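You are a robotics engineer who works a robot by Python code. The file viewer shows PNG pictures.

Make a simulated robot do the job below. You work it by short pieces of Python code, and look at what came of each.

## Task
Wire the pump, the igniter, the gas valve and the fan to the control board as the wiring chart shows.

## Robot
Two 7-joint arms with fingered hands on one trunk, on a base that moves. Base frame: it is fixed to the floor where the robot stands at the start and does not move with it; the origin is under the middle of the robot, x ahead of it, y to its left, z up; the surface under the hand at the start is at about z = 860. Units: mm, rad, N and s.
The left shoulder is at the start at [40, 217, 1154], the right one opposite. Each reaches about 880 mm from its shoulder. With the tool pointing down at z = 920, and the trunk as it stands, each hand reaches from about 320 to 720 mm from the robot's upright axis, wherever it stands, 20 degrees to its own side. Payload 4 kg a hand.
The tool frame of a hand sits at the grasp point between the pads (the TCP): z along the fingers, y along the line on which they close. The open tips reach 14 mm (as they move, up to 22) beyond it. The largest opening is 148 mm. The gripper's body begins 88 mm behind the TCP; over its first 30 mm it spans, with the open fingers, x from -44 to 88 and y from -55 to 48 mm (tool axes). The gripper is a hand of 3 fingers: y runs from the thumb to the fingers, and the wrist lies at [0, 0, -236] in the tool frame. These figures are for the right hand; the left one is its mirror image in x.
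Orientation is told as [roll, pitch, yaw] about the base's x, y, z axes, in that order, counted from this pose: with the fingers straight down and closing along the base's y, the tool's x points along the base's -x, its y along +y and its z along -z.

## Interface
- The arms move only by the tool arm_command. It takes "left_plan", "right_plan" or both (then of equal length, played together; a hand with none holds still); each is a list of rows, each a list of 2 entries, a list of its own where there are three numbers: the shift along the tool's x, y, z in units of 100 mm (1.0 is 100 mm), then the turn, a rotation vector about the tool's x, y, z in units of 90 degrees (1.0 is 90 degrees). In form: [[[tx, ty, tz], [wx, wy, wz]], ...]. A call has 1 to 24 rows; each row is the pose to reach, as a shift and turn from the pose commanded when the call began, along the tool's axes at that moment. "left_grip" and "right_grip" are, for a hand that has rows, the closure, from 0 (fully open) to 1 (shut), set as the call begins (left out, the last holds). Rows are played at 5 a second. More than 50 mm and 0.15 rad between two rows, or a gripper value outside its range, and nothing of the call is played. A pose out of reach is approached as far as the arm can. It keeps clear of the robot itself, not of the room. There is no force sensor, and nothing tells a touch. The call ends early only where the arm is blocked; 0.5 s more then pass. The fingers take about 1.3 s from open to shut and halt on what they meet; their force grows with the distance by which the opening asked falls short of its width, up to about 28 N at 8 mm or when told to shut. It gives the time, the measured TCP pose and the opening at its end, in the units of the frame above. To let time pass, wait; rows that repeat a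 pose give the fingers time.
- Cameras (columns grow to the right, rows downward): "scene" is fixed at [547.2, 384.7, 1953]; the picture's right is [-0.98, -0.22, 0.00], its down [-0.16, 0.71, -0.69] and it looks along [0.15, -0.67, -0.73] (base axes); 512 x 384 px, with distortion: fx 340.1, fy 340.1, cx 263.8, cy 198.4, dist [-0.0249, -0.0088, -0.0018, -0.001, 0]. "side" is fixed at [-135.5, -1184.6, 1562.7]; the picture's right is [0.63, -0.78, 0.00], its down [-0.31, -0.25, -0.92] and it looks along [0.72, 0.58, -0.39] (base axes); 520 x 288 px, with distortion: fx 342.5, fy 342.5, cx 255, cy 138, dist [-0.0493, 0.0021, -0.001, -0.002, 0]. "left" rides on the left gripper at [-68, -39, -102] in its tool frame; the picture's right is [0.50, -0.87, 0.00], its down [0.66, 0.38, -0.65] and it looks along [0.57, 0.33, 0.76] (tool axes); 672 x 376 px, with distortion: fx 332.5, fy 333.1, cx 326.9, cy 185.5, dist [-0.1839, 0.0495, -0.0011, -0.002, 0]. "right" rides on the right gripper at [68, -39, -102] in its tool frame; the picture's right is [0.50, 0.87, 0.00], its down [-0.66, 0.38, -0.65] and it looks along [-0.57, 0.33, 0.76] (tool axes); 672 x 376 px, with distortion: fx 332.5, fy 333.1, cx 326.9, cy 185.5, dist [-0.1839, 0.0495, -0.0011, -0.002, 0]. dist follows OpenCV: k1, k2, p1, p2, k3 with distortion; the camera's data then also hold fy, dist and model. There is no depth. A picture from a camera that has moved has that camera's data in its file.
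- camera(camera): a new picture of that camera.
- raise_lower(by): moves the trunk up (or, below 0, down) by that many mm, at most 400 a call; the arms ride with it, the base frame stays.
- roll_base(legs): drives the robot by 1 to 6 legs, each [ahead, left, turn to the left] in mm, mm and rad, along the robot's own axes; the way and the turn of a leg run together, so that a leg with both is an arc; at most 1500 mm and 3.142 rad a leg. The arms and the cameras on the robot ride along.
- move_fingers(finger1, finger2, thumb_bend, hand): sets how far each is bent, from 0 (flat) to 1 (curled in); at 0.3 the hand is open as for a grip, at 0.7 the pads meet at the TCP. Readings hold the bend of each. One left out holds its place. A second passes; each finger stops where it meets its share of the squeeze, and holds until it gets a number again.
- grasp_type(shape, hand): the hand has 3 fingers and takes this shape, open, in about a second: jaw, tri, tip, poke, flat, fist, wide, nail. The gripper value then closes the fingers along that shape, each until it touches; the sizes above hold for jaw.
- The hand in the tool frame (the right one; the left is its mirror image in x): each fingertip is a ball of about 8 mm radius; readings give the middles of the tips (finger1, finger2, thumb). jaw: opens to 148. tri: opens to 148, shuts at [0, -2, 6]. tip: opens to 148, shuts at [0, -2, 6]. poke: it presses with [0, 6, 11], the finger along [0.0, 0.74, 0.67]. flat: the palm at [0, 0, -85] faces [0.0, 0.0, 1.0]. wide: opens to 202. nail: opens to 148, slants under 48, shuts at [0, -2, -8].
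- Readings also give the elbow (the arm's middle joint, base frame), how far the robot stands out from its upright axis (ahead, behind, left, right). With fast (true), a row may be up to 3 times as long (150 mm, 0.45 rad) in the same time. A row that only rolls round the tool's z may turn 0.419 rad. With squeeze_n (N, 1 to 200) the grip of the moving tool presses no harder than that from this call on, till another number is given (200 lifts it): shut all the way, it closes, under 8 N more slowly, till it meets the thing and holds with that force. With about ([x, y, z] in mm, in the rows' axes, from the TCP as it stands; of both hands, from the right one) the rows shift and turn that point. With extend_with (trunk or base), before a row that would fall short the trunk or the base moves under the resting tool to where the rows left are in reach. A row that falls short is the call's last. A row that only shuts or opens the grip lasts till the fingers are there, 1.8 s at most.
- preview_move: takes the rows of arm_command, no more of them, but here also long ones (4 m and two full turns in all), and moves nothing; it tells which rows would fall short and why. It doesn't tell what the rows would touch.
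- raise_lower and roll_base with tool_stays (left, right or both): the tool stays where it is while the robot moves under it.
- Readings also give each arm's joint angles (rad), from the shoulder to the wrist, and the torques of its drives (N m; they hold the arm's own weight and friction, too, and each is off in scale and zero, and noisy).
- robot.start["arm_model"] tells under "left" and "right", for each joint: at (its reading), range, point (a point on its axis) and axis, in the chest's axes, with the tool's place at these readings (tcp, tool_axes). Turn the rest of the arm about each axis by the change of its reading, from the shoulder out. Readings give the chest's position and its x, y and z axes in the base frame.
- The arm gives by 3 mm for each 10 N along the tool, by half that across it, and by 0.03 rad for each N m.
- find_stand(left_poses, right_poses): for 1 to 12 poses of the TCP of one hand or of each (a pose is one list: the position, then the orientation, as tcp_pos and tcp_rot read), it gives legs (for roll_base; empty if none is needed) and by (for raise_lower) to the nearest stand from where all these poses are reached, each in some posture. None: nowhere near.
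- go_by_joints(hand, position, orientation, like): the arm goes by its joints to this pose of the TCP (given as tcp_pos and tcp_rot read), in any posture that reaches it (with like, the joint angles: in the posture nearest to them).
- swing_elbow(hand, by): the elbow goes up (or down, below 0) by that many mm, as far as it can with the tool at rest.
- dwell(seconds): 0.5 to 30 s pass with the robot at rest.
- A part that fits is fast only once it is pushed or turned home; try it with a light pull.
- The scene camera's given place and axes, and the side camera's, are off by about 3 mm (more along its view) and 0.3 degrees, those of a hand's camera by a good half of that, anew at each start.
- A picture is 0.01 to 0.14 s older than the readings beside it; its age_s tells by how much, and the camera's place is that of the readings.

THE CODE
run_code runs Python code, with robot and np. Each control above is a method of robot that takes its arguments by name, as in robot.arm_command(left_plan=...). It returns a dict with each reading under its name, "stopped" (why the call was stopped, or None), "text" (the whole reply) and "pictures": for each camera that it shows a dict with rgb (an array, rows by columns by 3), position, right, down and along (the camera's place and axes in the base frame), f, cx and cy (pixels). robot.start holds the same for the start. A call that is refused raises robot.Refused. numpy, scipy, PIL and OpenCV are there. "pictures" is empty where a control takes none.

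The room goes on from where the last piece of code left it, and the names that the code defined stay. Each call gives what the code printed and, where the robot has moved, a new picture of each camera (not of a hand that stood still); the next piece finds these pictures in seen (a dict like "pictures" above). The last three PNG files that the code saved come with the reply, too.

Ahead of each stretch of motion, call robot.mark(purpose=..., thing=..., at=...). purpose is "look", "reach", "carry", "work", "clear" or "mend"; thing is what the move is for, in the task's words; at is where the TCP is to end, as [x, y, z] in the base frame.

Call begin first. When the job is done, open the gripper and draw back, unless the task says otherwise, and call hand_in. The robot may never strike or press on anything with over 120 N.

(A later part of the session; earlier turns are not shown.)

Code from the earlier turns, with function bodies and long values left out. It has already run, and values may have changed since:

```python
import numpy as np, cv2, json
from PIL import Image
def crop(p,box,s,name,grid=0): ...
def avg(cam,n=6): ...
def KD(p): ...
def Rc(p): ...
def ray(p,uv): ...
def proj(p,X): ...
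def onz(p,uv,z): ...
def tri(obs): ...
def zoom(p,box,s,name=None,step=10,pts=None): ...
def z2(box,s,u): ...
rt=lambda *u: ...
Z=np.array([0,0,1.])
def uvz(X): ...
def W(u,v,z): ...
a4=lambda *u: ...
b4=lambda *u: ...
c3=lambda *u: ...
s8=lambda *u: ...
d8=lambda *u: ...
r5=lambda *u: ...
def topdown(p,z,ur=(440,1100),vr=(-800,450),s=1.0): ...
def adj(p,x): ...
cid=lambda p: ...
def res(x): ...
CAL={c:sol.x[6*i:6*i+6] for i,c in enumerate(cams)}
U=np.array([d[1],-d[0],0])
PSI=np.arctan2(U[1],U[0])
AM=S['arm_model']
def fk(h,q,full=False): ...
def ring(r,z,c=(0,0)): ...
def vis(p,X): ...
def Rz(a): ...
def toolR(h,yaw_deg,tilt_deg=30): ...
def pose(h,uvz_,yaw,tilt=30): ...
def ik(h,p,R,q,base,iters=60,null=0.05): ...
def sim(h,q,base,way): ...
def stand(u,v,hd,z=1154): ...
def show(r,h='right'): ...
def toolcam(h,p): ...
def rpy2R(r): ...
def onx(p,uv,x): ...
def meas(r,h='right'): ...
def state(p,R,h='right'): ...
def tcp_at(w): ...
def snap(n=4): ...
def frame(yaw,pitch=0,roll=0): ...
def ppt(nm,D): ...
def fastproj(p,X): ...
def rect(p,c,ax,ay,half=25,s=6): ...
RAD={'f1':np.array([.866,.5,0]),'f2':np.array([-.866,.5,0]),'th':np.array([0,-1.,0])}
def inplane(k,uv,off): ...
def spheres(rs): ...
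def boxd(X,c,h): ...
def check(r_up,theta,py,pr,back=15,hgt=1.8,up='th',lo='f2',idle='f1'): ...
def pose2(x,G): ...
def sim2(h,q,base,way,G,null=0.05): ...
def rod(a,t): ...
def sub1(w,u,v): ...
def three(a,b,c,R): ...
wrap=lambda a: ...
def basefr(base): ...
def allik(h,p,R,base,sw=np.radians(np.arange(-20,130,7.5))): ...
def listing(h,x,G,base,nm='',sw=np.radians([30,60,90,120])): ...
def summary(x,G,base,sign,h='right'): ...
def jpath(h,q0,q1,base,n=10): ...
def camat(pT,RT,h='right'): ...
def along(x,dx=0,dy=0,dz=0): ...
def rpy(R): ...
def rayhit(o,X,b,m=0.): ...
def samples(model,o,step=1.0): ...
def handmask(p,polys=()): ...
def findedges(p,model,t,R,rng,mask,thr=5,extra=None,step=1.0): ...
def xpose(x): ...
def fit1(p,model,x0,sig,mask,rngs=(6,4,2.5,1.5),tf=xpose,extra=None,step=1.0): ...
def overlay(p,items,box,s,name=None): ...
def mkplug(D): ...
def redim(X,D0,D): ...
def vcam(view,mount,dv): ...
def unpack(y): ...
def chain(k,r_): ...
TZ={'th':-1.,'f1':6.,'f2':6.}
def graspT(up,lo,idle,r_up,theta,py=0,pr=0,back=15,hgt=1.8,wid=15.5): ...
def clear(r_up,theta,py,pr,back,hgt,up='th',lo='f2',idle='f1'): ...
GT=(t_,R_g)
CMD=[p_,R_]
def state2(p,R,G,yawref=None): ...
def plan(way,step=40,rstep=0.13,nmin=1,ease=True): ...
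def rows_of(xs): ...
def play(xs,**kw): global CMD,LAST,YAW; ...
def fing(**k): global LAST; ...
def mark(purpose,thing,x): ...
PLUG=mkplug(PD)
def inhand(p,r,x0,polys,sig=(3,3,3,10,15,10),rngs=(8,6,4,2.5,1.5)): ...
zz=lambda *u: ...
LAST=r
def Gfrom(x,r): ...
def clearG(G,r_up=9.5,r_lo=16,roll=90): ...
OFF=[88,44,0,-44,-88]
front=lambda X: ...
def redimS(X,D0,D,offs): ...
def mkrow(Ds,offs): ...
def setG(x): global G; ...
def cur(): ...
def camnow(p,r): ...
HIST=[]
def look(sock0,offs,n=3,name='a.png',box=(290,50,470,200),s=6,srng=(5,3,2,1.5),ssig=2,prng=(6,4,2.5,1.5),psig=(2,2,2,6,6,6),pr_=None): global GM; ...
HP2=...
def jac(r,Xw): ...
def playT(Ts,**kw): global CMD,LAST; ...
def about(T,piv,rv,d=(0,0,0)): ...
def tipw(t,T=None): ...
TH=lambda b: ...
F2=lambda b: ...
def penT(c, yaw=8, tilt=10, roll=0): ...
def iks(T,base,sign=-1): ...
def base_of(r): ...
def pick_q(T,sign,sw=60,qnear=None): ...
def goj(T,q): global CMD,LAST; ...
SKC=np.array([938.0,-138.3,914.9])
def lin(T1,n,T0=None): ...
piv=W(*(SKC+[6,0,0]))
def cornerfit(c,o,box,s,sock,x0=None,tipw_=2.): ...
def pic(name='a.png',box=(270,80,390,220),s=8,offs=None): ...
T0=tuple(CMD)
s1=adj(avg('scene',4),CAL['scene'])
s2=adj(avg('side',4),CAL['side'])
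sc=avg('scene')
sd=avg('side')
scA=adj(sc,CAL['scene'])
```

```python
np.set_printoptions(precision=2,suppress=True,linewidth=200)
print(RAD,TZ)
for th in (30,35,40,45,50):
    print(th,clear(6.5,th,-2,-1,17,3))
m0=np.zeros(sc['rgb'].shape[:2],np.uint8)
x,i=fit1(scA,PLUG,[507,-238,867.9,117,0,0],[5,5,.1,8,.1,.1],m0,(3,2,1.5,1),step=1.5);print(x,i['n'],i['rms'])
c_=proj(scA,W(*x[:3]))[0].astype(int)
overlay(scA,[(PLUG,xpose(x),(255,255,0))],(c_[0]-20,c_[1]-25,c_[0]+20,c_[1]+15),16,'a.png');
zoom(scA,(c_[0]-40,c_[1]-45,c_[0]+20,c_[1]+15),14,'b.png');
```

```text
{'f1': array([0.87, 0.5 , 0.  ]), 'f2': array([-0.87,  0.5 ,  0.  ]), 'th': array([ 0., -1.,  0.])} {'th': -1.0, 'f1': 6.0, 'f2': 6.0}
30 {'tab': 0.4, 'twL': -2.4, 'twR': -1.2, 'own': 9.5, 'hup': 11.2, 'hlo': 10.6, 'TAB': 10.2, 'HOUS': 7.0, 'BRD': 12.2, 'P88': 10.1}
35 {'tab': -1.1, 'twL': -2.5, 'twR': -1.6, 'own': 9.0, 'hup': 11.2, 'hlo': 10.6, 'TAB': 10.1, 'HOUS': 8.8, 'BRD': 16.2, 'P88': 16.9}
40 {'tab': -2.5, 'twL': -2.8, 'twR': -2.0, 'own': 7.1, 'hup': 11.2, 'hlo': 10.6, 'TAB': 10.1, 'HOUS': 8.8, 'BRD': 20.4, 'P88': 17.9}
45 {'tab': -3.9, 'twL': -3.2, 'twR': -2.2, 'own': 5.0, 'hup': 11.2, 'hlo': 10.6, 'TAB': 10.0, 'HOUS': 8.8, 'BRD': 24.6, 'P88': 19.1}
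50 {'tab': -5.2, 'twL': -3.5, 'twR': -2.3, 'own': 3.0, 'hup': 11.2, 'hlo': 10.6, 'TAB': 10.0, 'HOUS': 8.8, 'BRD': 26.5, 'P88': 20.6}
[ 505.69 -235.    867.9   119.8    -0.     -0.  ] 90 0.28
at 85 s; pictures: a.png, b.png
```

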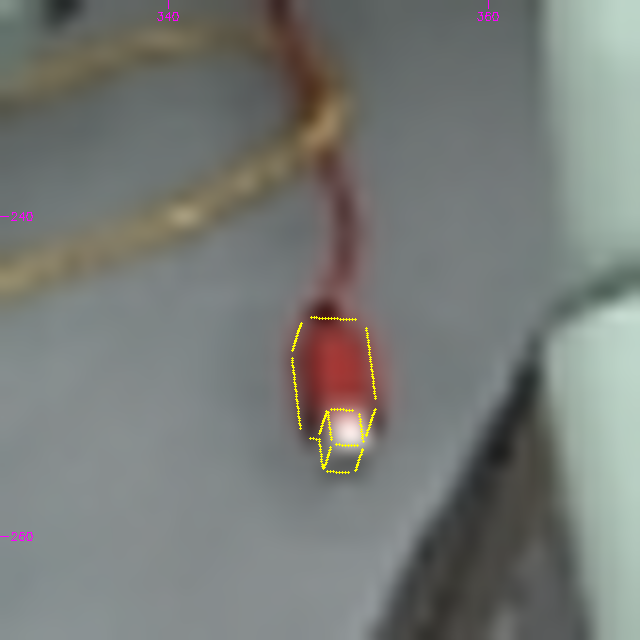

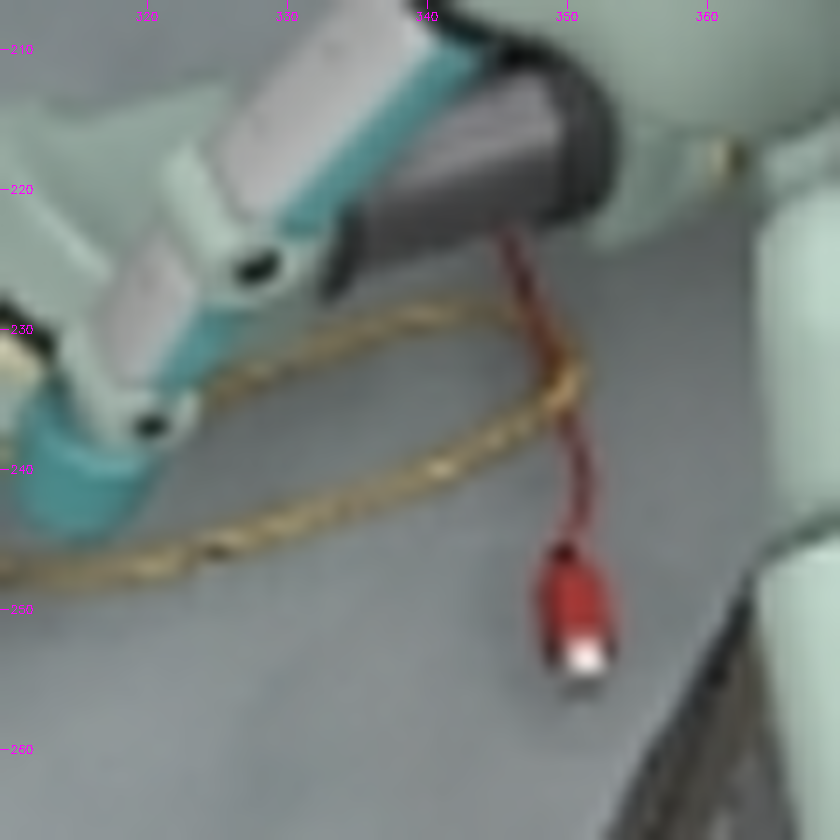

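```python
def Gdesc(G_,tips):
    # hand z in plug frame, tips in plug frame
    z=G_[1][:,2];return 'z',z.round(2),'th',np.degrees(np.arctan2(z[0],-z[2])).round(1),'f2',(G_[0]+G_[1]@np.array(tips[1])).round(1),'thumb',(G_[0]+G_[1]@np.array(tips[2])).round(1)
for k,(p,r_,x,xs) in enumerate(HIST):
    if x is None or 'right_fingertips' not in r_: continue
    print(k,r_['time_s'],r_['right_bend'],r_['right_fingertips'][1:],*Gdesc(Gfrom(x,r_),r_['right_fingertips']))
print('GT',*Gdesc(GT,[[0,0,0],RAD['f2']*27+6*Z,[0,-6.5,-1]]))
def tabclear(G_,r_up=8,r_lo=31):
    sp=spheres({'th':r_up,'f2':r_lo,'f1':None});nm=np.array([s[0] for s in sp]);X=np.array([s[1] for s in sp]);ra=np.array([s[2] for s in sp])
    Y=G_[0]+X@G_[1].T;h=Y[:,2]+7.9-ra
    print({n:round(float(h[nm==n].min()),1) for n in dict.fromkeys(nm)})
for th in (30,35,40): 
    g=graspT('th','f2','f1',6.5,th,-2,-1,back=17,hgt=3);print(g[2]);tabclear(g[:2])
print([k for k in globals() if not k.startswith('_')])
```

```text
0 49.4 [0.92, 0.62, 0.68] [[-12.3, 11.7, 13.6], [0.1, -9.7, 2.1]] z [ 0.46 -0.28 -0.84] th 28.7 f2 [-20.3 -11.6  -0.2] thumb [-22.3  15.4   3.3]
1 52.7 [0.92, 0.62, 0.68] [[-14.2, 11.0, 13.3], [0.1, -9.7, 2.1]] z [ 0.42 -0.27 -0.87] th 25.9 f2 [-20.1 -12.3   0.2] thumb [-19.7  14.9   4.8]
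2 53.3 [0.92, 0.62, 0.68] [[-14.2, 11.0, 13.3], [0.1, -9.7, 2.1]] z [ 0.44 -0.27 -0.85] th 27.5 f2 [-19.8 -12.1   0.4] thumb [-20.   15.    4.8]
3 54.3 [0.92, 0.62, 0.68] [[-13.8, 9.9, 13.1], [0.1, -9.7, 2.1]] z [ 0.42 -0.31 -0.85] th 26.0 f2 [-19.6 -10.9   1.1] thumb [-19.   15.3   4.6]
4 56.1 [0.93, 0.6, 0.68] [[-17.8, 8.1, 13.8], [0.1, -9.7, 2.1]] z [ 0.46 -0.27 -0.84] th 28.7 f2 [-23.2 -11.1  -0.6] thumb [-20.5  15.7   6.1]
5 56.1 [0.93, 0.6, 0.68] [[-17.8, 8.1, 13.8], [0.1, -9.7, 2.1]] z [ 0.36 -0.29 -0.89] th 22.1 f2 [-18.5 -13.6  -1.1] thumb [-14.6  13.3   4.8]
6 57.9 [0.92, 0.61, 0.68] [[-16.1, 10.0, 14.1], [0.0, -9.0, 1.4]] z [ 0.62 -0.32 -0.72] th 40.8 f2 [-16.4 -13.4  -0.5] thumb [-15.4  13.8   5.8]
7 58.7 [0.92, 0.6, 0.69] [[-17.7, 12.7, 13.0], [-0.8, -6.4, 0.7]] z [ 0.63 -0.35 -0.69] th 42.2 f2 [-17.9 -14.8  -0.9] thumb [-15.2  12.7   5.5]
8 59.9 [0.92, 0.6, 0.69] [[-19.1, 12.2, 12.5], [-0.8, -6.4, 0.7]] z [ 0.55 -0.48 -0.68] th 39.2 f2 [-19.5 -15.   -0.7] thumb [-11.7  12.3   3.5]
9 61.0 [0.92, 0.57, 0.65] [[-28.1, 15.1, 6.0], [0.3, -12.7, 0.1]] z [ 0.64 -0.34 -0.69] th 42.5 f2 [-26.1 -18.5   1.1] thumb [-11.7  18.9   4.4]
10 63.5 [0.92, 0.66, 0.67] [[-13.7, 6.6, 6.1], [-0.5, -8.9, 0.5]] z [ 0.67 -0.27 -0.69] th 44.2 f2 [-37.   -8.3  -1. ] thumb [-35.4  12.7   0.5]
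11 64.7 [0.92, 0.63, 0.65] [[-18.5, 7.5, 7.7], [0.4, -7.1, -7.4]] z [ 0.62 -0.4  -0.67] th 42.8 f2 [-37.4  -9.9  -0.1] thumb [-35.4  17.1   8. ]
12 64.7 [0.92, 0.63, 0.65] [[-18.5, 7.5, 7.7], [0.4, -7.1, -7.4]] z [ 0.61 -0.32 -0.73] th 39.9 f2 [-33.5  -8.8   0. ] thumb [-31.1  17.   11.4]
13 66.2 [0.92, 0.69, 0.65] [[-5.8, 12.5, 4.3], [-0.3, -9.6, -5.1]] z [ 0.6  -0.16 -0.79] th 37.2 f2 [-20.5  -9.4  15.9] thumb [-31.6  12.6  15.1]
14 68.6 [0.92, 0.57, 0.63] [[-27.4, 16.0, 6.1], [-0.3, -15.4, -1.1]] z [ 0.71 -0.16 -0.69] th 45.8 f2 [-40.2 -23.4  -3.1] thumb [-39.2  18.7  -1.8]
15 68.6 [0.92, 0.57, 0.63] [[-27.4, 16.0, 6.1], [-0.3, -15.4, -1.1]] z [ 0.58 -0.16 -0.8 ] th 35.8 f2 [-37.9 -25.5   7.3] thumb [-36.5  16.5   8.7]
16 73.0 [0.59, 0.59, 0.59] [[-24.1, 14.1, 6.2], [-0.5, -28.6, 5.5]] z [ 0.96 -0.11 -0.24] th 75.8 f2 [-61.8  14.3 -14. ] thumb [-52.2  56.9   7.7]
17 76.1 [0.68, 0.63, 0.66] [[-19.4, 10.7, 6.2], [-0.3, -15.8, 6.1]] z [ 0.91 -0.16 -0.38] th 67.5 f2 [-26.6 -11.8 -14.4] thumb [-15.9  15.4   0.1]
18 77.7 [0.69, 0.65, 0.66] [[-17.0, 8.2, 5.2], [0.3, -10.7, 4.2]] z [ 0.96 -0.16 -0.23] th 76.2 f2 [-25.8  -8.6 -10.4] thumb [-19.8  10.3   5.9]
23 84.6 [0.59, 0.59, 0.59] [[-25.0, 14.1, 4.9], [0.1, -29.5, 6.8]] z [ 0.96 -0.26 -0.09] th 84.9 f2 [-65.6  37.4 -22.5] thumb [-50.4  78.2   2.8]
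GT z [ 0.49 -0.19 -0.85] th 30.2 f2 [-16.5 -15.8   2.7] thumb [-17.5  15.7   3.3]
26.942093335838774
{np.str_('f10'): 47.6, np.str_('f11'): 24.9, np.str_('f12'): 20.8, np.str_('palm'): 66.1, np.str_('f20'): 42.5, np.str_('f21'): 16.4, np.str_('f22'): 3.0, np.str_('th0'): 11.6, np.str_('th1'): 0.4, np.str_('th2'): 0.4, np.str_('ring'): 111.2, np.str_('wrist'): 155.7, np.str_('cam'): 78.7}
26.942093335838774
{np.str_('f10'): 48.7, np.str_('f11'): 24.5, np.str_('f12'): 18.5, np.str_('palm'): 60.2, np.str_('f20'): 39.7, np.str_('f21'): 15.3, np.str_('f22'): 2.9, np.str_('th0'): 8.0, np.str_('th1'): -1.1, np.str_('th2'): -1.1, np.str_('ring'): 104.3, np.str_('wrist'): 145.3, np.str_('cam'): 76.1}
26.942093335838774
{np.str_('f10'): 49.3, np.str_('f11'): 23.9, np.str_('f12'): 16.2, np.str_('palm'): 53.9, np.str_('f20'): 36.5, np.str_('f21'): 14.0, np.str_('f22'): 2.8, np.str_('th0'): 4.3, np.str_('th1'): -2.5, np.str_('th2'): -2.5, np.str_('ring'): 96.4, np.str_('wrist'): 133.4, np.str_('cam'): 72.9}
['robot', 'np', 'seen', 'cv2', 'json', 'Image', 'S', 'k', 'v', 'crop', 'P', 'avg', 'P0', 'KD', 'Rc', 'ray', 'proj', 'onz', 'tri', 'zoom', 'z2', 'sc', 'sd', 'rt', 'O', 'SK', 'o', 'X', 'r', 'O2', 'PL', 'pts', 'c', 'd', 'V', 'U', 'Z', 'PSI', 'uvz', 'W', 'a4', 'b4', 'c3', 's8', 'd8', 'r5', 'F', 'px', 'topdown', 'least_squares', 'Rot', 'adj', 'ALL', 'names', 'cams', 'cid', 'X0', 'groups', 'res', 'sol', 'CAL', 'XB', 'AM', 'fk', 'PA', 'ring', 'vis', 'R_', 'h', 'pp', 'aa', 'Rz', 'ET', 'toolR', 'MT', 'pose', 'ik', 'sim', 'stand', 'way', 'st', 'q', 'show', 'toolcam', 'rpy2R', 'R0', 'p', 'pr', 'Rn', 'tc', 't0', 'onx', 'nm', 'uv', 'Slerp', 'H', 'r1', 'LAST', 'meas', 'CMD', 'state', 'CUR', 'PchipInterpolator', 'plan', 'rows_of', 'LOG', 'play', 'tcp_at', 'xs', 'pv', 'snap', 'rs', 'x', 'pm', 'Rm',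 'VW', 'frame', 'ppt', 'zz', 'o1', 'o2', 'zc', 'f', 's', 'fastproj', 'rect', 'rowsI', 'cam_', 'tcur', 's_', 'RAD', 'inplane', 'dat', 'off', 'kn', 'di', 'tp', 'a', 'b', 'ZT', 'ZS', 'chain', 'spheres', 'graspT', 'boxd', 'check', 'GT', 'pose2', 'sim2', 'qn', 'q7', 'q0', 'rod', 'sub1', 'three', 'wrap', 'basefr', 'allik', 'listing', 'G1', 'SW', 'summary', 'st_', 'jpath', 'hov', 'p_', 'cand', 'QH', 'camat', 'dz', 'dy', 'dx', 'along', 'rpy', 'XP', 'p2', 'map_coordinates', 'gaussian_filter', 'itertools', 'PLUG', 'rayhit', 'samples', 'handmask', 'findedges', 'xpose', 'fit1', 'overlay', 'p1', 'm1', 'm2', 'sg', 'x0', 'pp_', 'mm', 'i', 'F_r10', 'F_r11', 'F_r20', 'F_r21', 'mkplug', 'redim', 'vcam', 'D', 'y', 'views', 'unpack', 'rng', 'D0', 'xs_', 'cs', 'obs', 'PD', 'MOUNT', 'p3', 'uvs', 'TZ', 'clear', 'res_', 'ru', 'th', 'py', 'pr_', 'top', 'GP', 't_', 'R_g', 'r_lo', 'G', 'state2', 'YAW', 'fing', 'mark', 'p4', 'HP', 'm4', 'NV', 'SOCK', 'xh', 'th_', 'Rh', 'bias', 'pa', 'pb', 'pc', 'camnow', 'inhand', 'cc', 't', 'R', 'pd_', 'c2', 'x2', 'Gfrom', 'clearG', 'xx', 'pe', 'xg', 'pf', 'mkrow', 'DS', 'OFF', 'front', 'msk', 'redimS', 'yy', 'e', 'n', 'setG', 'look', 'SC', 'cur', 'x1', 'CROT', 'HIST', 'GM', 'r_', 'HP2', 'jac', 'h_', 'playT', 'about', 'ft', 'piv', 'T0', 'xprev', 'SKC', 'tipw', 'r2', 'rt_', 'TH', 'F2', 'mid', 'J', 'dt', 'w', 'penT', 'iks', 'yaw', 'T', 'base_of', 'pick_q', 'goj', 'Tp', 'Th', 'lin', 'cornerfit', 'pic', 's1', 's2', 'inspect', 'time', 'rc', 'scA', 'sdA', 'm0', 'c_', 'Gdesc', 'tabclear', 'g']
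at 85 s; pictures: none, as the robot has not moved
```

```python
print(np.array(AM['right']['range']).T)
b0=base_of(LAST)
GT=graspT('th','f2','f1',7.5,33,-2,-3,back=16,hgt=3)[:2];tabclear(GT,9,29);print(graspT('th','f2','f1',7.5,33,-2,-3,back=16,hgt=3)[2],clear(7.5,33,-2,-3,16,3))
Gheld=Gfrom(HIST[1][2],HIST[1][1])
XP=np.array([506,-235,867.9,119,0,0]);SP=np.array([938,244,915.])
for sg in(-1,1):
    print('sign',sg)
    print(' pick',summary(XP,GT,b0,sg))
    for st_ in (b0,stand(163,120,21.3,1234),stand(163,220,21.3,1234),stand(163,320,21.3,1234),stand(163,420,21.3,1234)):
        print(' base v',round(uvz(np.array([st_[0],st_[1],0]))[1]))
        print('   ins ',summary(np.r_[SP,0,90,0],Gheld,st_,sg))
        print('   pen ',iks(penT(SP+[-22,0,4],5,10),st_,sg))
```

```text
[[-1.15 -0.4  -2.57  0.03 -2.86 -2.86 -3.  ]
 [ 2.97  2.57  2.57  2.51  2.86  2.86  3.  ]]
{np.str_('f10'): 50.0, np.str_('f11'): 25.7, np.str_('f12'): 20.1, np.str_('palm'): 65.1, np.str_('f20'): 38.6, np.str_('f21'): 13.9, np.str_('f22'): 2.1, np.str_('th0'): 11.7, np.str_('th1'): 0.9, np.str_('th2'): 0.9, np.str_('ring'): 109.1, np.str_('wrist'): 152.1, np.str_('cam'): 82.9}
26.267703109998273 {'tab': 0.9, 'twL': -3.9, 'twR': -2.7, 'own': 9.0, 'hup': 11.7, 'hlo': 10.1, 'TAB': 8.8, 'HOUS': 4.5, 'BRD': 12.9, 'P88': 12.3}
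sign -1
 pick 45:2.6,-2.7,0.3 z954 | 60:2.3,-2.2,-0.0 z1002 | 75:2.2,-1.8,-0.2 z1058 | 90:2.1,-1.5,-0.4 z1117 | 120:2.2,-0.9,-0.7 z1233 q4=2.14
 base v 20
   ins  15:1.7,-0.8,1.5 z1028 | 30:1.9,-0.7,1.5 z1035 | 45:2.1,-0.6,1.4 z1045 | 60:2.4,-0.5,1.3 z1059 | 75:2.8,-0.4,1.1 z1075 | 105:-2.5,-0.5,0.6 z1109 | 120:-2.1,-0.5,0.5 z1125 q4=0.65
   pen  15:-0.9,-0.9,-1.4 z1004 | 30:-0.7,-1.0,-1.3 z1012 | 45:-0.5,-1.1,-1.2 z1024 | 60:-0.2,-1.2,-1.1 z1039 | 75:-0.0,-1.3,-1.0 z1058 | 90:0.2,-1.3,-0.8 z1077 | 105:0.4,-1.3,-0.7 z1097
 base v 120
   ins  15:1.6,-1.0,1.7 z993 | 30:1.8,-0.9,1.7 z1003 | 45:2.0,-0.7,1.6 z1019 | 60:2.3,-0.6,1.4 z1040 | 75:2.7,-0.5,1.2 z1065 | 105:-2.5,-0.5,0.5 z1118 | 120:-2.1,-0.6,0.3 z1142 q4=0.91
   pen  15:-0.7,-0.9,-1.8 z944 | 30:-0.5,-1.1,-1.6 z957 | 45:-0.4,-1.2,-1.4 z979 | 60:-0.2,-1.3,-1.2 z1006 | 75:-0.0,-1.4,-1.0 z1039 | 90:0.2,-1.5,-0.8 z1074 | 105:0.3,-1.5,-0.6 z1108
 base v 220
   ins  15:1.8,-1.2,1.7 z984 | 30:1.9,-1.1,1.7 z995 | 45:2.1,-0.9,1.6 z1012 | 60:2.4,-0.8,1.4 z1035 | 75:2.7,-0.6,1.2 z1062 | 105:-2.7,-0.6,0.7 z1119 | 120:-2.2,-0.7,0.5 z1146 q4=0.98
   pen  15:-0.5,-0.8,-2.0 z915 | 30:-0.4,-1.0,-1.8 z931 | 45:-0.3,-1.1,-1.5 z956 | 60:-0.2,-1.3,-1.3 z989 | 75:-0.1,-1.4,-1.1 z1028 | 90:0.1,-1.5,-0.8 z1069 | 105:0.2,-1.6,-0.6 z1111
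 base v 320
   ins  15:1.9,-1.4,1.7 z994 | 30:2.1,-1.3,1.6 z1004 | 45:2.3,-1.1,1.5 z1020 | 60:2.5,-1.0,1.4 z1041 | 75:2.8,-0.9,1.2 z1065 | 105:-2.8,-0.8,0.8 z1117 | 120:-2.4,-0.9,0.7 z1142 q4=0.91
   pen  15:-0.2,-0.7,-2.3 z901 | 30:-0.3,-0.8,-2.0 z918 | 45:-0.3,-0.9,-1.7 z945 | 60:-0.3,-1.1,-1.4 z981 | 75:-0.2,-1.2,-1.2 z1022 | 90:-0.1,-1.3,-0.9 z1066 | 105:0.0,-1.4,-0.7 z1110 | 120:0.2,-1.5,-0.4 z1151
 base v 420
   ins  15:2.0,-1.6,1.6 z1031 | 30:2.2,-1.5,1.5 z1037 | 45:2.4,-1.4,1.4 z1047 | 60:2.7,-1.3,1.3 z1061 | 105:-2.8,-1.2,1.0 z1109 | 120:-2.5,-1.2,0.9 z1125 q4=0.63
   pen  15:0.1,-0.6,-2.8 z898 | 30:-0.1,-0.6,-2.3 z915 | 45:-0.2,-0.7,-1.9 z943 | 60:-0.3,-0.8,-1.6 z978 | 75:-0.3,-0.9,-1.3 z1020 | 90:-0.3,-1.1,-1.0 z1065 | 105:-0.2,-1.2,-0.7 z1110 | 120:-0.1,-1.3,-0.5 z1151
sign 1
 pick 45:-2.8,2.7,1.2 z954 | 60:-2.4,2.2,1.6 z1002 | 75:-2.1,1.8,1.8 z1058 | 90:-1.9,1.5,1.9 z1117 | 120:-1.4,0.9,1.9 z1233 q4=2.14
 base v 20
   ins  15:-1.9,0.8,-2.0 z1028 | 30:-1.6,0.7,-2.0 z1035 | 45:-1.3,0.6,-2.0 z1045 | 60:-1.0,0.5,-2.1 z1059 | 75:-0.5,0.4,-2.3 z1075 | 90:-0.0,0.4,-2.5 z1092 | 105:0.4,0.5,-2.8 z1109 | 120:0.8,0.5,-3.0 z1125 q4=0.65
   pen  15:1.8,0.9,1.2 z1004 | 30:1.9,1.0,1.3 z1012 | 45:2.1,1.1,1.3 z1024 | 60:2.2,1.2,1.4 z1039 | 75:2.4,1.3,1.5 z1058 | 90:2.6,1.3,1.6 z1077 | 105:2.8,1.3,1.7 z1097
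 base v 120
   ins  15:-2.0,1.0,-2.0 z993 | 30:-1.8,0.9,-1.9 z1003 | 45:-1.5,0.7,-1.9 z1019 | 60:-1.1,0.6,-2.0 z1040 | 75:-0.7,0.5,-2.2 z1065 | 90:-0.1,0.4,-2.5 z1091 | 105:0.4,0.5,-2.8 z1118 q4=0.91
   pen  15:2.0,0.9,0.9 z944 | 30:2.1,1.1,1.0 z957 | 45:2.1,1.2,1.1 z979 | 60:2.2,1.3,1.2 z1006 | 75:2.3,1.4,1.3 z1039 | 90:2.4,1.5,1.5 z1074 | 105:2.6,1.5,1.6 z1108
 base v 220
   ins  15:-2.1,1.2,-2.1 z984 | 30:-1.8,1.1,-2.1 z995 | 45:-1.5,0.9,-2.0 z1012 | 60:-1.2,0.8,-2.1 z1035 | 75:-0.8,0.6,-2.2 z1062 | 90:-0.3,0.6,-2.5 z1091 | 105:0.2,0.6,-2.8 z1119 q4=0.98
   pen  15:2.2,0.8,0.7 z915 | 30:2.2,1.0,0.9 z931 | 45:2.2,1.1,1.0 z956 | 60:2.2,1.3,1.2 z989 | 75:2.3,1.4,1.3 z1028 | 90:2.4,1.5,1.5 z1069 | 105:2.4,1.6,1.6 z1111
 base v 320
   ins  15:-2.1,1.4,-2.3 z994 | 30:-1.8,1.3,-2.2 z1004 | 45:-1.5,1.1,-2.2 z1020 | 60:-1.2,1.0,-2.3 z1041 | 75:-0.8,0.9,-2.4 z1065 | 90:-0.4,0.8,-2.5 z1091 | 105:-0.1,0.8,-2.7 z1117 | 120:0.3,0.9,-2.9 z1142 q4=0.91
   pen  15:2.5,0.7,0.4 z901 | 30:2.4,0.8,0.7 z918 | 45:2.3,0.9,0.9 z945 | 60:2.3,1.1,1.1 z981 | 75:2.3,1.2,1.3 z1022 | 90:2.3,1.3,1.5 z1066 | 105:2.3,1.4,1.7 z1110 | 120:2.4,1.5,1.8 z1151
 base v 420
   ins  15:-2.1,1.6,-2.6 z1031 | 30:-1.8,1.5,-2.5 z1037 | 45:-1.5,1.4,-2.5 z1047 | 60:-1.2,1.3,-2.6 z1061 | 75:-0.9,1.3,-2.6 z1076 | 90:-0.6,1.2,-2.7 z1093 | 105:-0.3,1.2,-2.8 z1109 | 120:0.0,1.2,-2.9 z1125 q4=0.63
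   pen  30:2.8,0.6,0.5 z915 | 45:2.6,0.7,0.8 z943 | 60:2.4,0.8,1.1 z978 | 75:2.4,0.9,1.4 z1020 | 90:2.3,1.1,1.6 z1065 | 105:2.3,1.2,1.7 z1110 | 120:2.3,1.3,1.9 z1151
at 85 s; pictures: none, as the robot has not moved
```

```python
for bv in (120,170,220):
    st_=stand(163,bv,21.3,1234);print('BASE v',bv)
    print(' r2 ',summary(XP,GT,st_,-1))
    print(' y1 ',summary([717,-163,867.9,52],GT,st_,-1))
    print(' y2 ',summary([685,-139,867.9,52],GT,st_,-1))
    print(' Ains',summary([938,-50,915,0,90],Gheld,st_,-1))
    print(' Apen',iks(penT(np.array([916,-50,919.]),5,10),st_,1))
    print(' Iins',summary([938,85,915,0,90],Gheld,st_,-1))
    print(' Ipen',iks(penT(np.array([916,85,919.]),5,10),st_,1))
    print(' b1+',summary([677,225,867.9,206],GT,st_,1))
    print(' b1-',summary([677,225,867.9,206],GT,st_,-1))
```

```text
BASE v 120
 r2  60:2.5,-2.4,-0.2 z1019 | 75:2.4,-2.0,-0.4 z1071 | 90:2.3,-1.7,-0.6 z1127 | 120:2.4,-1.2,-1.0 z1236 q4=1.88
 y1  15:1.6,-2.3,0.8 z904 | 30:1.6,-2.0,0.8 z927 | 45:1.5,-1.8,0.8 z962 | 60:1.5,-1.5,0.8 z1009 | 75:1.4,-1.2,0.8 z1064 | 90:1.3,-1.0,0.9 z1122 | 105:1.2,-0.7,1.0 z1181 | 120:1.0,-0.5,1.2 z1235 q4=2.04
 y2  15:1.6,-2.4,0.9 z893 | 30:1.6,-2.1,0.9 z916 | 45:1.5,-1.8,0.9 z953 | 60:1.4,-1.5,0.9 z1001 | 75:1.3,-1.3,1.0 z1056 | 90:1.2,-1.0,1.1 z1116 | 105:1.1,-0.8,1.2 z1176 | 120:0.8,-0.6,1.5 z1232 q4=2.18
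 Ains 15:2.0,-1.6,1.6 z1027 | 30:2.2,-1.5,1.5 z1034 | 45:2.4,-1.4,1.4 z1045 | 60:2.7,-1.3,1.3 z1059 | 105:-2.8,-1.2,1.0 z1110 | 120:-2.5,-1.2,0.9 z1127 q4=0.66
 Apen 30:2.7,0.6,0.5 z915 | 45:2.6,0.7,0.9 z943 | 60:2.4,0.8,1.1 z978 | 75:2.4,1.0,1.4 z1020 | 90:2.3,1.1,1.6 z1065 | 105:2.3,1.2,1.7 z1110 | 120:2.3,1.3,1.9 z1151
 Iins 15:1.8,-1.4,1.7 z987 | 30:2.0,-1.2,1.6 z998 | 45:2.2,-1.0,1.5 z1015 | 60:2.4,-0.9,1.4 z1037 | 75:2.8,-0.8,1.2 z1063 | 105:-2.7,-0.7,0.8 z1119 | 120:-2.3,-0.8,0.6 z1145 q4=0.95
 Ipen 15:2.4,0.8,0.6 z906 | 30:2.3,0.9,0.8 z922 | 45:2.3,1.0,1.0 z949 | 60:2.3,1.2,1.1 z983 | 75:2.3,1.3,1.3 z1024 | 90:2.3,1.4,1.5 z1067 | 105:2.4,1.5,1.6 z1110 | 120:2.5,1.6,1.8 z1151
 b1+ 
 b1- 
BASE v 170
 r2  60:2.6,-2.5,-0.3 z1029 | 60:2.6,-2.5,-0.3 z1029 | 75:2.4,-2.1,-0.5 z1078 | 90:2.4,-1.8,-0.7 z1131 | 120:2.6,-1.3,-1.1 z1233 q4=1.72
 y1  15:1.7,-2.3,0.7 z913 | 30:1.6,-2.0,0.6 z935 | 45:1.6,-1.8,0.6 z970 | 60:1.6,-1.5,0.6 z1015 | 75:1.5,-1.2,0.6 z1069 | 90:1.5,-0.9,0.7 z1126 | 105:1.4,-0.7,0.7 z1183 | 120:1.3,-0.4,0.8 z1236 q4=1.94
 y2  15:1.7,-2.4,0.8 z900 | 30:1.6,-2.1,0.7 z923 | 45:1.6,-1.8,0.7 z959 | 60:1.5,-1.5,0.7 z1006 | 75:1.5,-1.2,0.8 z1061 | 90:1.4,-1.0,0.8 z1120 | 105:1.3,-0.7,0.9 z1180 | 120:1.0,-0.5,1.1 z1235 q4=2.08
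 Ains 15:2.1,-1.7,1.3 z1090 | 30:2.4,-1.7,1.3 z1090 | 45:2.6,-1.6,1.3 z1091 | 60:2.9,-1.6,1.3 z1092 | 105:-2.6,-1.6,1.1 z1095 | 120:-2.4,-1.6,1.1 z1096 q4=0.22
 Apen 45:2.7,0.6,0.8 z943 | 60:2.5,0.7,1.1 z979 | 75:2.4,0.8,1.4 z1021 | 90:2.3,0.9,1.6 z1065 | 105:2.3,1.1,1.8 z1110 | 120:2.3,1.2,2.0 z1151
 Iins 15:1.9,-1.5,1.7 z995 | 30:2.1,-1.3,1.6 z1005 | 45:2.3,-1.2,1.5 z1021 | 60:2.5,-1.0,1.4 z1042 | 75:2.8,-0.9,1.2 z1066 | 105:-2.8,-0.9,0.9 z1117 | 120:-2.4,-0.9,0.7 z1141 q4=0.89
 Ipen 15:2.6,0.7,0.4 z901 | 30:2.4,0.8,0.7 z918 | 45:2.4,0.9,0.9 z945 | 60:2.3,1.1,1.1 z980 | 75:2.3,1.2,1.3 z1022 | 90:2.3,1.3,1.5 z1066 | 105:2.3,1.4,1.7 z1110 | 120:2.4,1.5,1.8 z1151
 b1+ 75:-2.5,2.4,0.3 z1120 | 90:-2.1,2.2,0.4 z1140 | 105:-1.8,2.1,0.4 z1160 | 120:-1.5,2.0,0.4 z1179 q4=0.70
 b1- 60:2.5,-2.6,-0.9 z1101 | 75:2.5,-2.4,-1.0 z1120 | 90:2.6,-2.2,-1.2 z1140 | 105:2.8,-2.1,-1.3 z1160 q4=0.70
BASE v 220
 r2  60:2.6,-2.6,-0.3 z1042 | 60:2.6,-2.6,-0.3 z1042 | 75:2.5,-2.2,-0.6 z1086 | 90:2.5,-1.9,-0.8 z1134 | 120:2.7,-1.4,-1.2 z1227 q4=1.53
 y1  15:1.7,-2.3,0.6 z924 | 30:1.7,-2.1,0.5 z946 | 45:1.7,-1.8,0.5 z979 | 60:1.7,-1.5,0.5 z1023 | 75:1.7,-1.2,0.4 z1074 | 90:1.7,-1.0,0.4 z1129 | 120:1.8,-0.4,0.3 z1235 q4=1.81
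 y2  15:1.8,-2.4,0.7 z910 | 30:1.7,-2.1,0.6 z932 | 45:1.7,-1.8,0.6 z967 | 60:1.6,-1.5,0.6 z1013 | 75:1.6,-1.2,0.6 z1067 | 90:1.6,-1.0,0.6 z1125 | 120:1.4,-0.4,0.6 z1236 q4=1.97
 Ains 
 Apen 15:-2.8,0.6,-0.4 z902 | 60:2.6,0.5,1.1 z981 | 75:2.4,0.6,1.4 z1022 | 90:2.3,0.8,1.7 z1066 | 105:2.2,0.9,1.9 z1110 | 120:2.2,1.1,2.1 z1151
 Iins 15:2.0,-1.6,1.6 z1011 | 30:2.2,-1.4,1.6 z1019 | 45:2.4,-1.3,1.5 z1032 | 60:2.6,-1.2,1.4 z1050 | 105:-2.8,-1.0,0.9 z1114 | 120:-2.4,-1.1,0.8 z1134 q4=0.78
 Ipen 15:2.8,0.6,0.2 z898 | 30:2.6,0.7,0.6 z915 | 45:2.5,0.8,0.9 z943 | 60:2.4,0.9,1.1 z979 | 75:2.3,1.1,1.3 z1020 | 90:2.3,1.2,1.5 z1065 | 105:2.3,1.3,1.7 z1110 | 120:2.3,1.4,1.9 z1151
 b1+ 75:-2.5,2.5,0.3 z1112 | 90:-2.1,2.2,0.4 z1139 | 105:-1.8,2.0,0.5 z1167 | 120:-1.5,1.9,0.5 z1192 q4=0.90
 b1- 60:2.6,-2.8,-0.7 z1086 | 75:2.6,-2.5,-1.0 z1112 | 90:2.6,-2.2,-1.1 z1139 | 105:2.7,-2.0,-1.3 z1167 q4=0.90
at 85 s; pictures: none, as the robot has not moved
```

```python
G=GT;GM=None;HP=HP2;YAW=119
xh=along(XP,-42,0,48);xh0=xh.copy();xh0[1]-=87
T=pose2(xh0,G);s_=pick_q(T,-1,70);print(s_)
q0=np.array(LAST['right_joint angles']);jpath('right',q0,s_[1],b0,12)
# lead picture check: side cam projection of the hover
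print(uvz(np.array([b0[0],b0[1],0])),np.degrees(b0[2]-PSI))
```

```text
(np.float64(70.0), array([-0.79,  0.94,  0.97,  1.82,  2.56, -2.22, -0.3 ]), np.float64(0.3038462261088175), array([  72.28, -567.12, 1084.33]))
  tcp [ 869. -140.  968.] wrist [ 640. -156. 1021.] elbow [ 476. -382. 1013.]
  tcp [ 871. -135.  994.] wrist [ 641. -182. 1018.] elbow [ 458. -393. 1008.]
  tcp [ 864. -132. 1016.] wrist [ 641. -210. 1017.] elbow [ 440. -403. 1005.]
  tcp [ 847. -130. 1034.] wrist [ 639. -239. 1017.] elbow [ 422. -414. 1005.]
  tcp [ 824. -131. 1044.] wrist [ 635. -270. 1018.] elbow [ 403. -425. 1006.]
  tcp [ 793. -134. 1045.] wrist [ 629. -301. 1021.] elbow [ 385. -436. 1009.]
  tcp [ 758. -141. 1039.] wrist [ 622. -333. 1027.] elbow [ 367. -447. 1014.]
  tcp [ 719. -155. 1024.] wrist [ 613. -365. 1035.] elbow [ 349. -457. 1022.]
  tcp [ 679. -177. 1003.] wrist [ 602. -396. 1045.] elbow [ 332. -467. 1031.]
  tcp [ 637. -209.  978.] wrist [ 590. -426. 1059.] elbow [ 316. -477. 1042.]
  tcp [ 597. -253.  954.] wrist [ 578. -454. 1076.] elbow [ 301. -486. 1054.]
  tcp [ 558. -308.  934.] wrist [ 564. -480. 1095.] elbow [ 287. -494. 1069.]
  tcp [ 523. -374.  923.] wrist [ 551. -503. 1118.] elbow [ 274. -502. 1084.]
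[160.19  20.28   0.  ] 21.677002081408606
at 85 s; pictures: none, as the robot has not moved
```

```python
mark('reach','red lead, pump end',XP)
r=goj(T,s_[1])
def basemove(du,dv,turn=0,**kw):
    global CMD,LAST
    b=base_of(LAST);d=Rz(-b[2])@W(du,dv,0);pm0,Rm0=meas(LAST)
    r=robot.roll_base(legs=[[float(d[0]),float(d[1]),float(np.radians(turn))]],**kw);LAST=r;b1=base_of(r)
    if 'tool_stays' not in kw:
        Rr=Rz(b1[2]-b[2]);CMD=[np.array([b1[0],b1[1],0])+Rr@(CMD[0]-[b[0],b[1],0]),Rr@CMD[1]]
    print('base',r['stopped'],uvz(np.array([b1[0],b1[1],0])),np.degrees(b1[2]-PSI),'cmd-meas',uvz(CMD[0]-meas(r)[0]),'t',r['time_s']);return r
if not r['stopped']:
    basemove(0,87)
    fing(finger1=0.92,finger2=0.565,thumb_bend=0.58)
    fing(thumb_bend=0.67)
    print(state2(*meas(LAST),G,YAW),xh)
```

```text
goj None cmd-meas [-0.69  1.12 -0.6 ] q [-0.81, 0.939, 0.979, 1.829, 2.555, -2.203, -0.304] elbow [ 269. -505. 1089.] tips [[25.2, 14.0, 6.0], [-25.0, 14.1, 4.9], [0.1, -29.5, 6.8]] t 90.3
base None [158.76 101.96   0.  ] 21.64835507464823 cmd-meas [-0.37  0.84  0.8 ] t 92.3
bend [0.9, 0.56, 0.41] tips [[-15.1, -9.3, -26.4], [-29.7, 17.2, 5.9], [-0.4, -32.6, 6.3]] None
bend [0.92, 0.56, 0.68] tips [[-16.1, -8.8, -29.8], [-29.7, 17.2, 5.9], [0.1, -6.9, -0.8]] None
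[ 525.47 -273.94  915.5   119.05   -0.05   -0.08] [ 526.36 -271.73  915.9   119.      0.      0.  ]
at 95 s; pictures: scene, right, left, side
```

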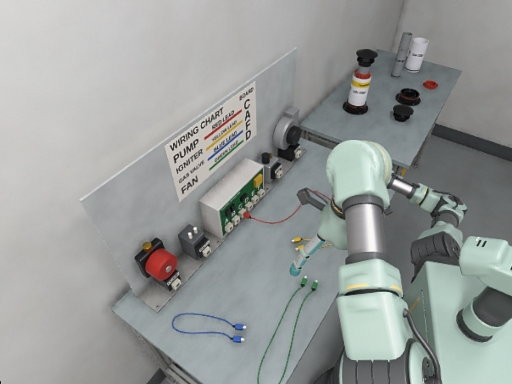

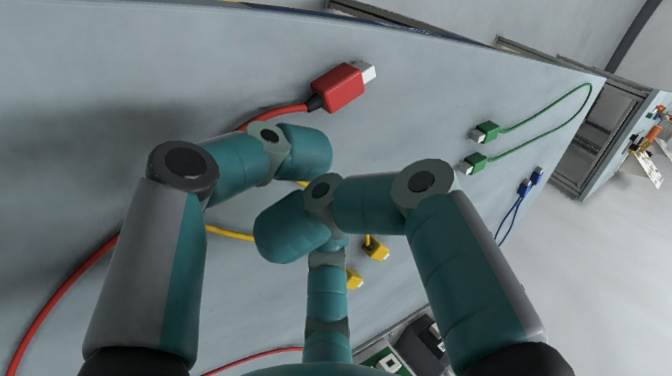

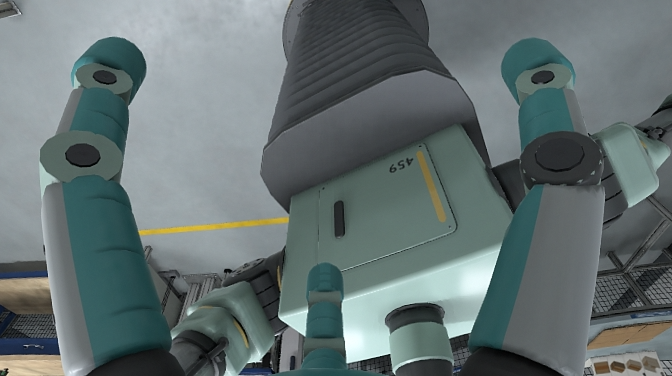

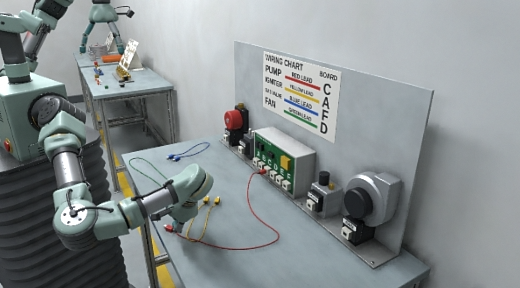

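```python
def findplug(x0,name='a.png',rngs=(12,8,5,3,1.5),sig=(6,6,.3,8,.5,.5),polys=None,s=8,half=55):
    p,_=snap(3);c=camnow(p,LAST);m=handmask(p,HP if polys is None else polys)
    x,i=fit1(c,PLUG,x0,sig,m,rngs,step=.6);print('plug',x,i['n'],i['rms'])
    u=proj(c,xpose(along(x,-8))[0])[0].astype(int);box=(max(u[0]-half,0),max(u[1]-45,0),u[0]+half,u[1]+45)
    overlay(c,[(PLUG,xpose(x),(255,255,0))],box,s,name);return x,c
x,c=findplug(XP)
```

```text
plug [ 504.38 -235.07  867.41  121.96   -0.67   -0.18] 171 0.23
at 95 s; pictures: a.png
```

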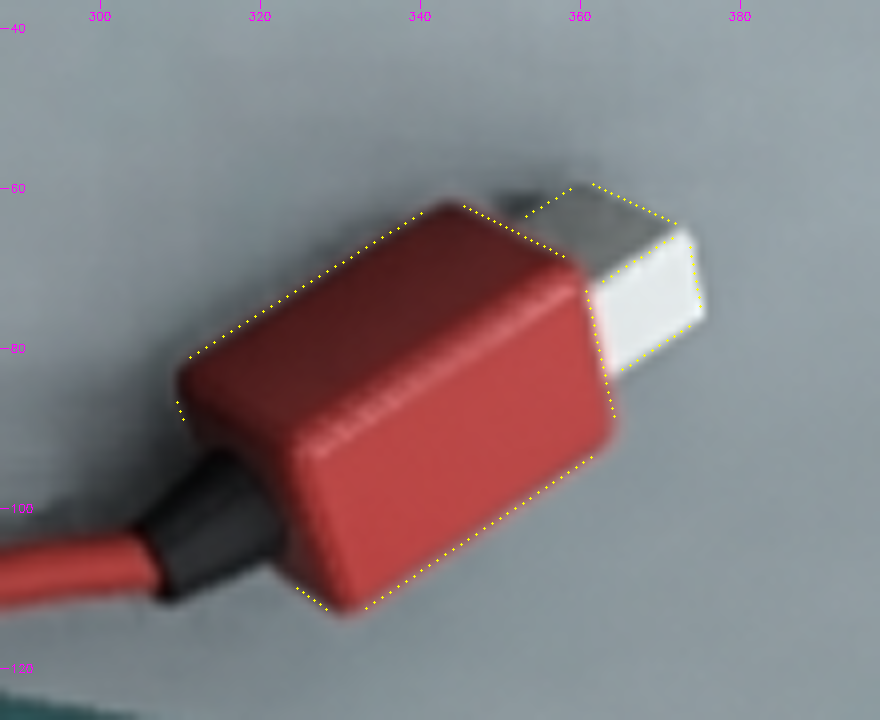

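```python
XP=np.array([504.4,-235.1,867.9,122,0,0])
bias=np.r_[uvz(CMD[0]-meas(LAST)[0])*0.5,0,0,0]
r=play(plan([along(XP,-10,1.3,6)+bias,along(XP,0,1.3,0)+bias],step=25))
print('target',along(XP,0,1.3,0))
p,_=snap(2);c=camnow(p,LAST);overlay(c,[(PLUG,xpose(XP),(255,255,0))],(240,60,440,220),5,'a.png');
```

```text
cmd [ 503.16 -236.58  868.1   122.      0.      0.  ] meas [ 503.58 -233.17  868.24  121.81    0.01    0.2 ] 
  q [-0.724, 0.841, 0.819, 1.922, 2.405, -2.145, -0.337] elbow [ 257. -395. 1053.] tips [[-16.1, -8.8, -29.8], [-29.7, 17.2, 5.9], [0.3, -6.9, 0.2]] t 96.1
target [ 503.3  -235.79  867.9   122.      0.      0.  ]
at 96 s; pictures: scene, right, side, a.png
```

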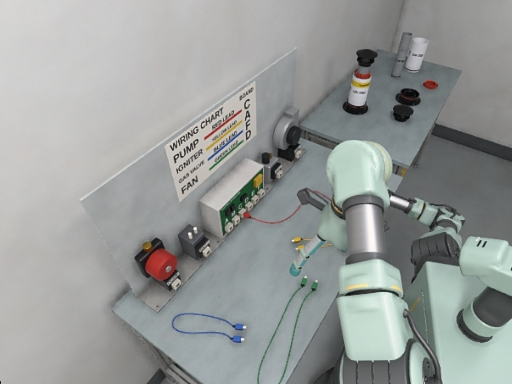

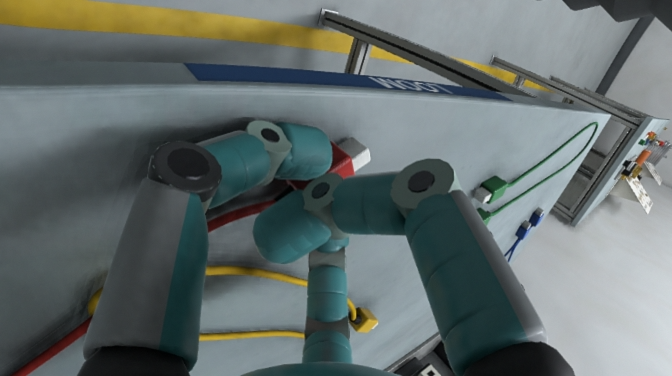

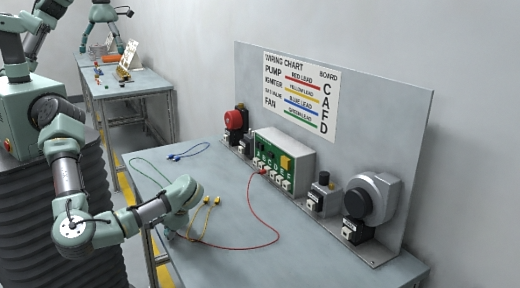

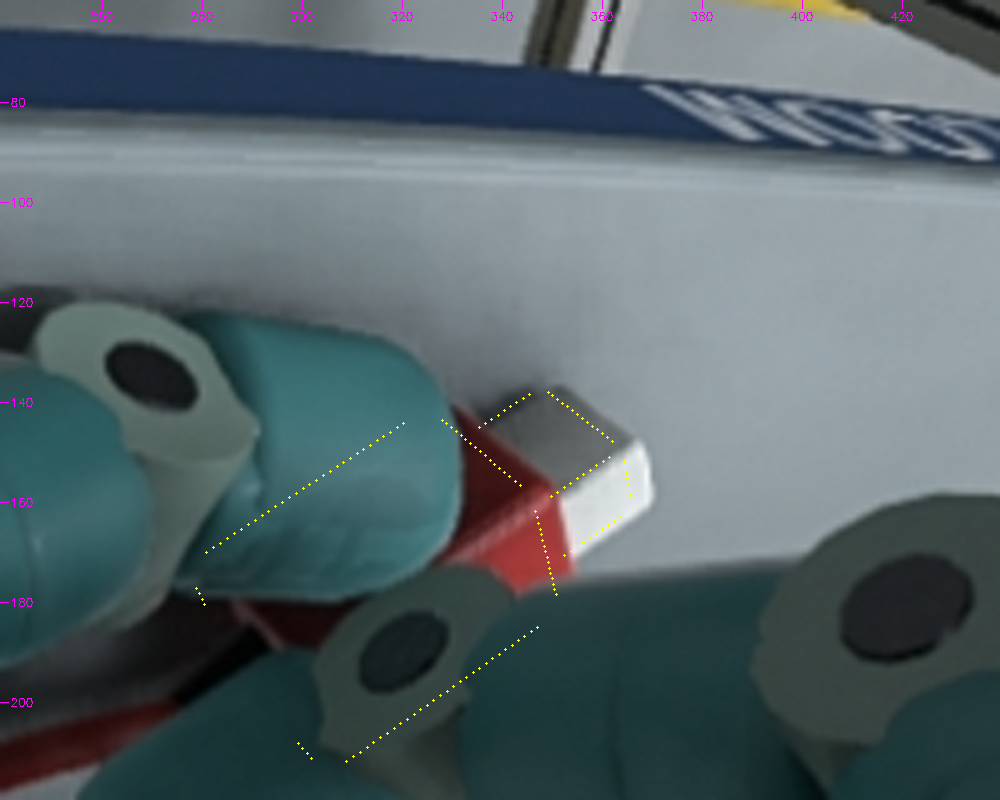

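```python
x,i=fit1(c,PLUG,XP,(3,3,.3,4,.5,.5),handmask(p,HP),(5,3,1.5),step=.6);print(x,i['n'],i['rms'])
Gm=Gfrom(x,LAST);print(*Gdesc(Gm,LAST['right_fingertips']))
fing(finger2=0.63,thumb_bend=0.68)
def held(x0=None,name='a.png',psig=(3,3,3,10,10,10),prng=(8,6,4,2.5,1.5),box=(270,100,420,220),s=7):
    global GM
    p,_=snap(3);c=camnow(p,LAST);x0=state2(*meas(LAST),GM if GM is not None else G,YAW) if x0 is None else x0
    x,i=fit1(c,PLUG,x0,psig,handmask(p,HP),prng,step=.6);GM=Gfrom(x,LAST)
    print('plug',x,i['n'],i['rms'],*Gdesc(GM,LAST['right_fingertips']))
    overlay(c,[(PLUG,xpose(x),(255,255,0))],box,s,name);HIST.append((p,LAST,x,None));return x,c
x,c=held(x,psig=(3,3,1,10,6,3))
```

```text
[ 504.12 -232.79  867.99  122.22   -0.63   -0.51] 89 0.34
z [ 0.55 -0.16 -0.82] th 33.6 f2 [-17.8 -22.7   2.2] thumb [-15.3  16.1   3.4]
bend [0.92, 0.6, 0.78] tips [[-16.1, -8.8, -29.8], [-22.1, 14.1, 7.6], [0.4, -2.9, -5.4]] None
plug [ 504.22 -231.55  868.89  116.08   -3.4    -1.07] 80 0.47 z [ 0.57 -0.06 -0.82] th 34.7 f2 [-13.3 -16.   -0.1] thumb [-18.9  12.8   9.9]
at 98 s; pictures: scene, side, a.png
```

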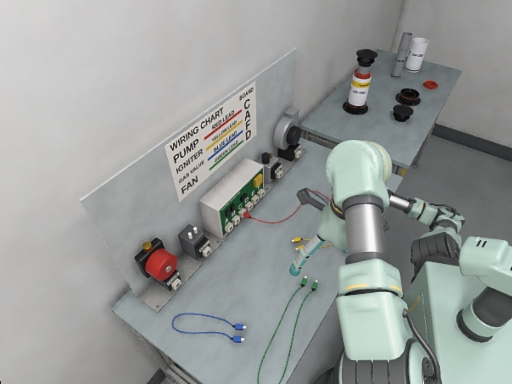

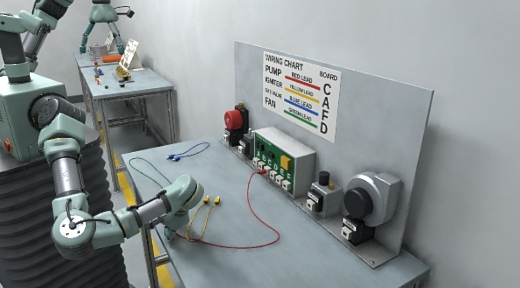

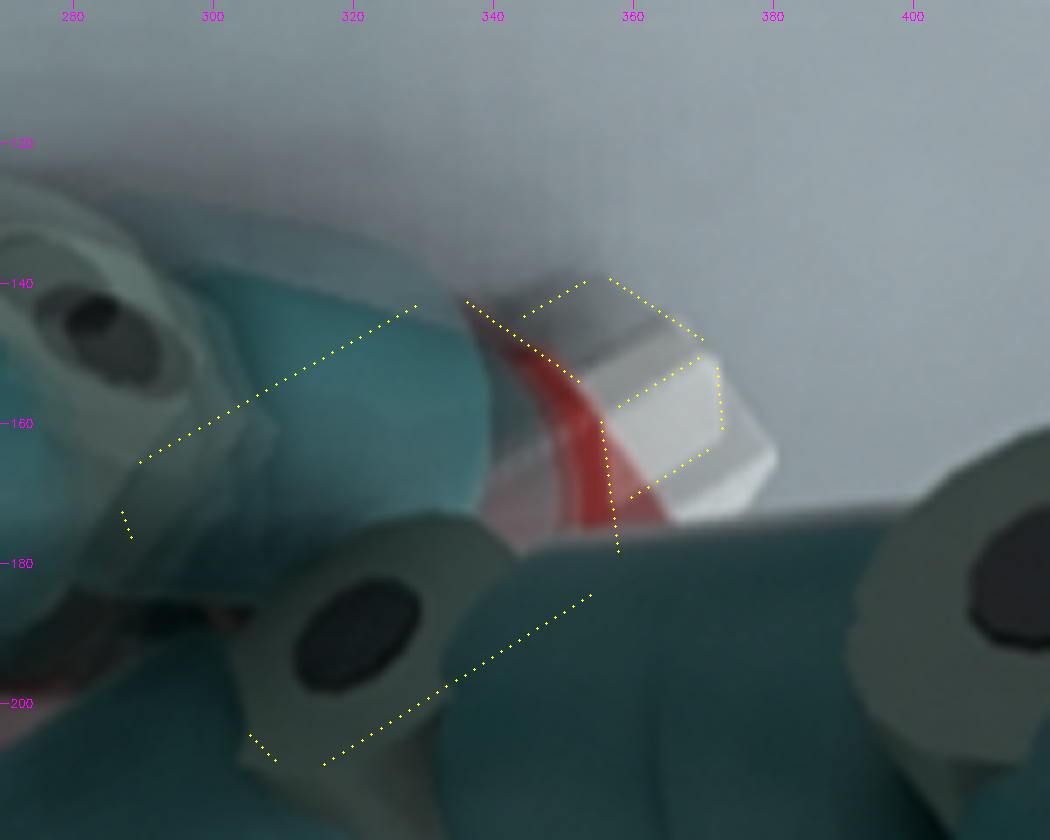

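```python
p,rs=snap(2);print(rs[-1].keys());print(rs[-1]['text'][:1500])
zoom(p,(230,90,430,260),5,'a.png');
sd=avg('side',4);zoom(sd,(140,170,240,260),10,'b.png');
```

```text
dict_keys(['stopped', 'text', 'taken', 'pictures'])
taken
at 100 s; pictures: a.png, b.png
```

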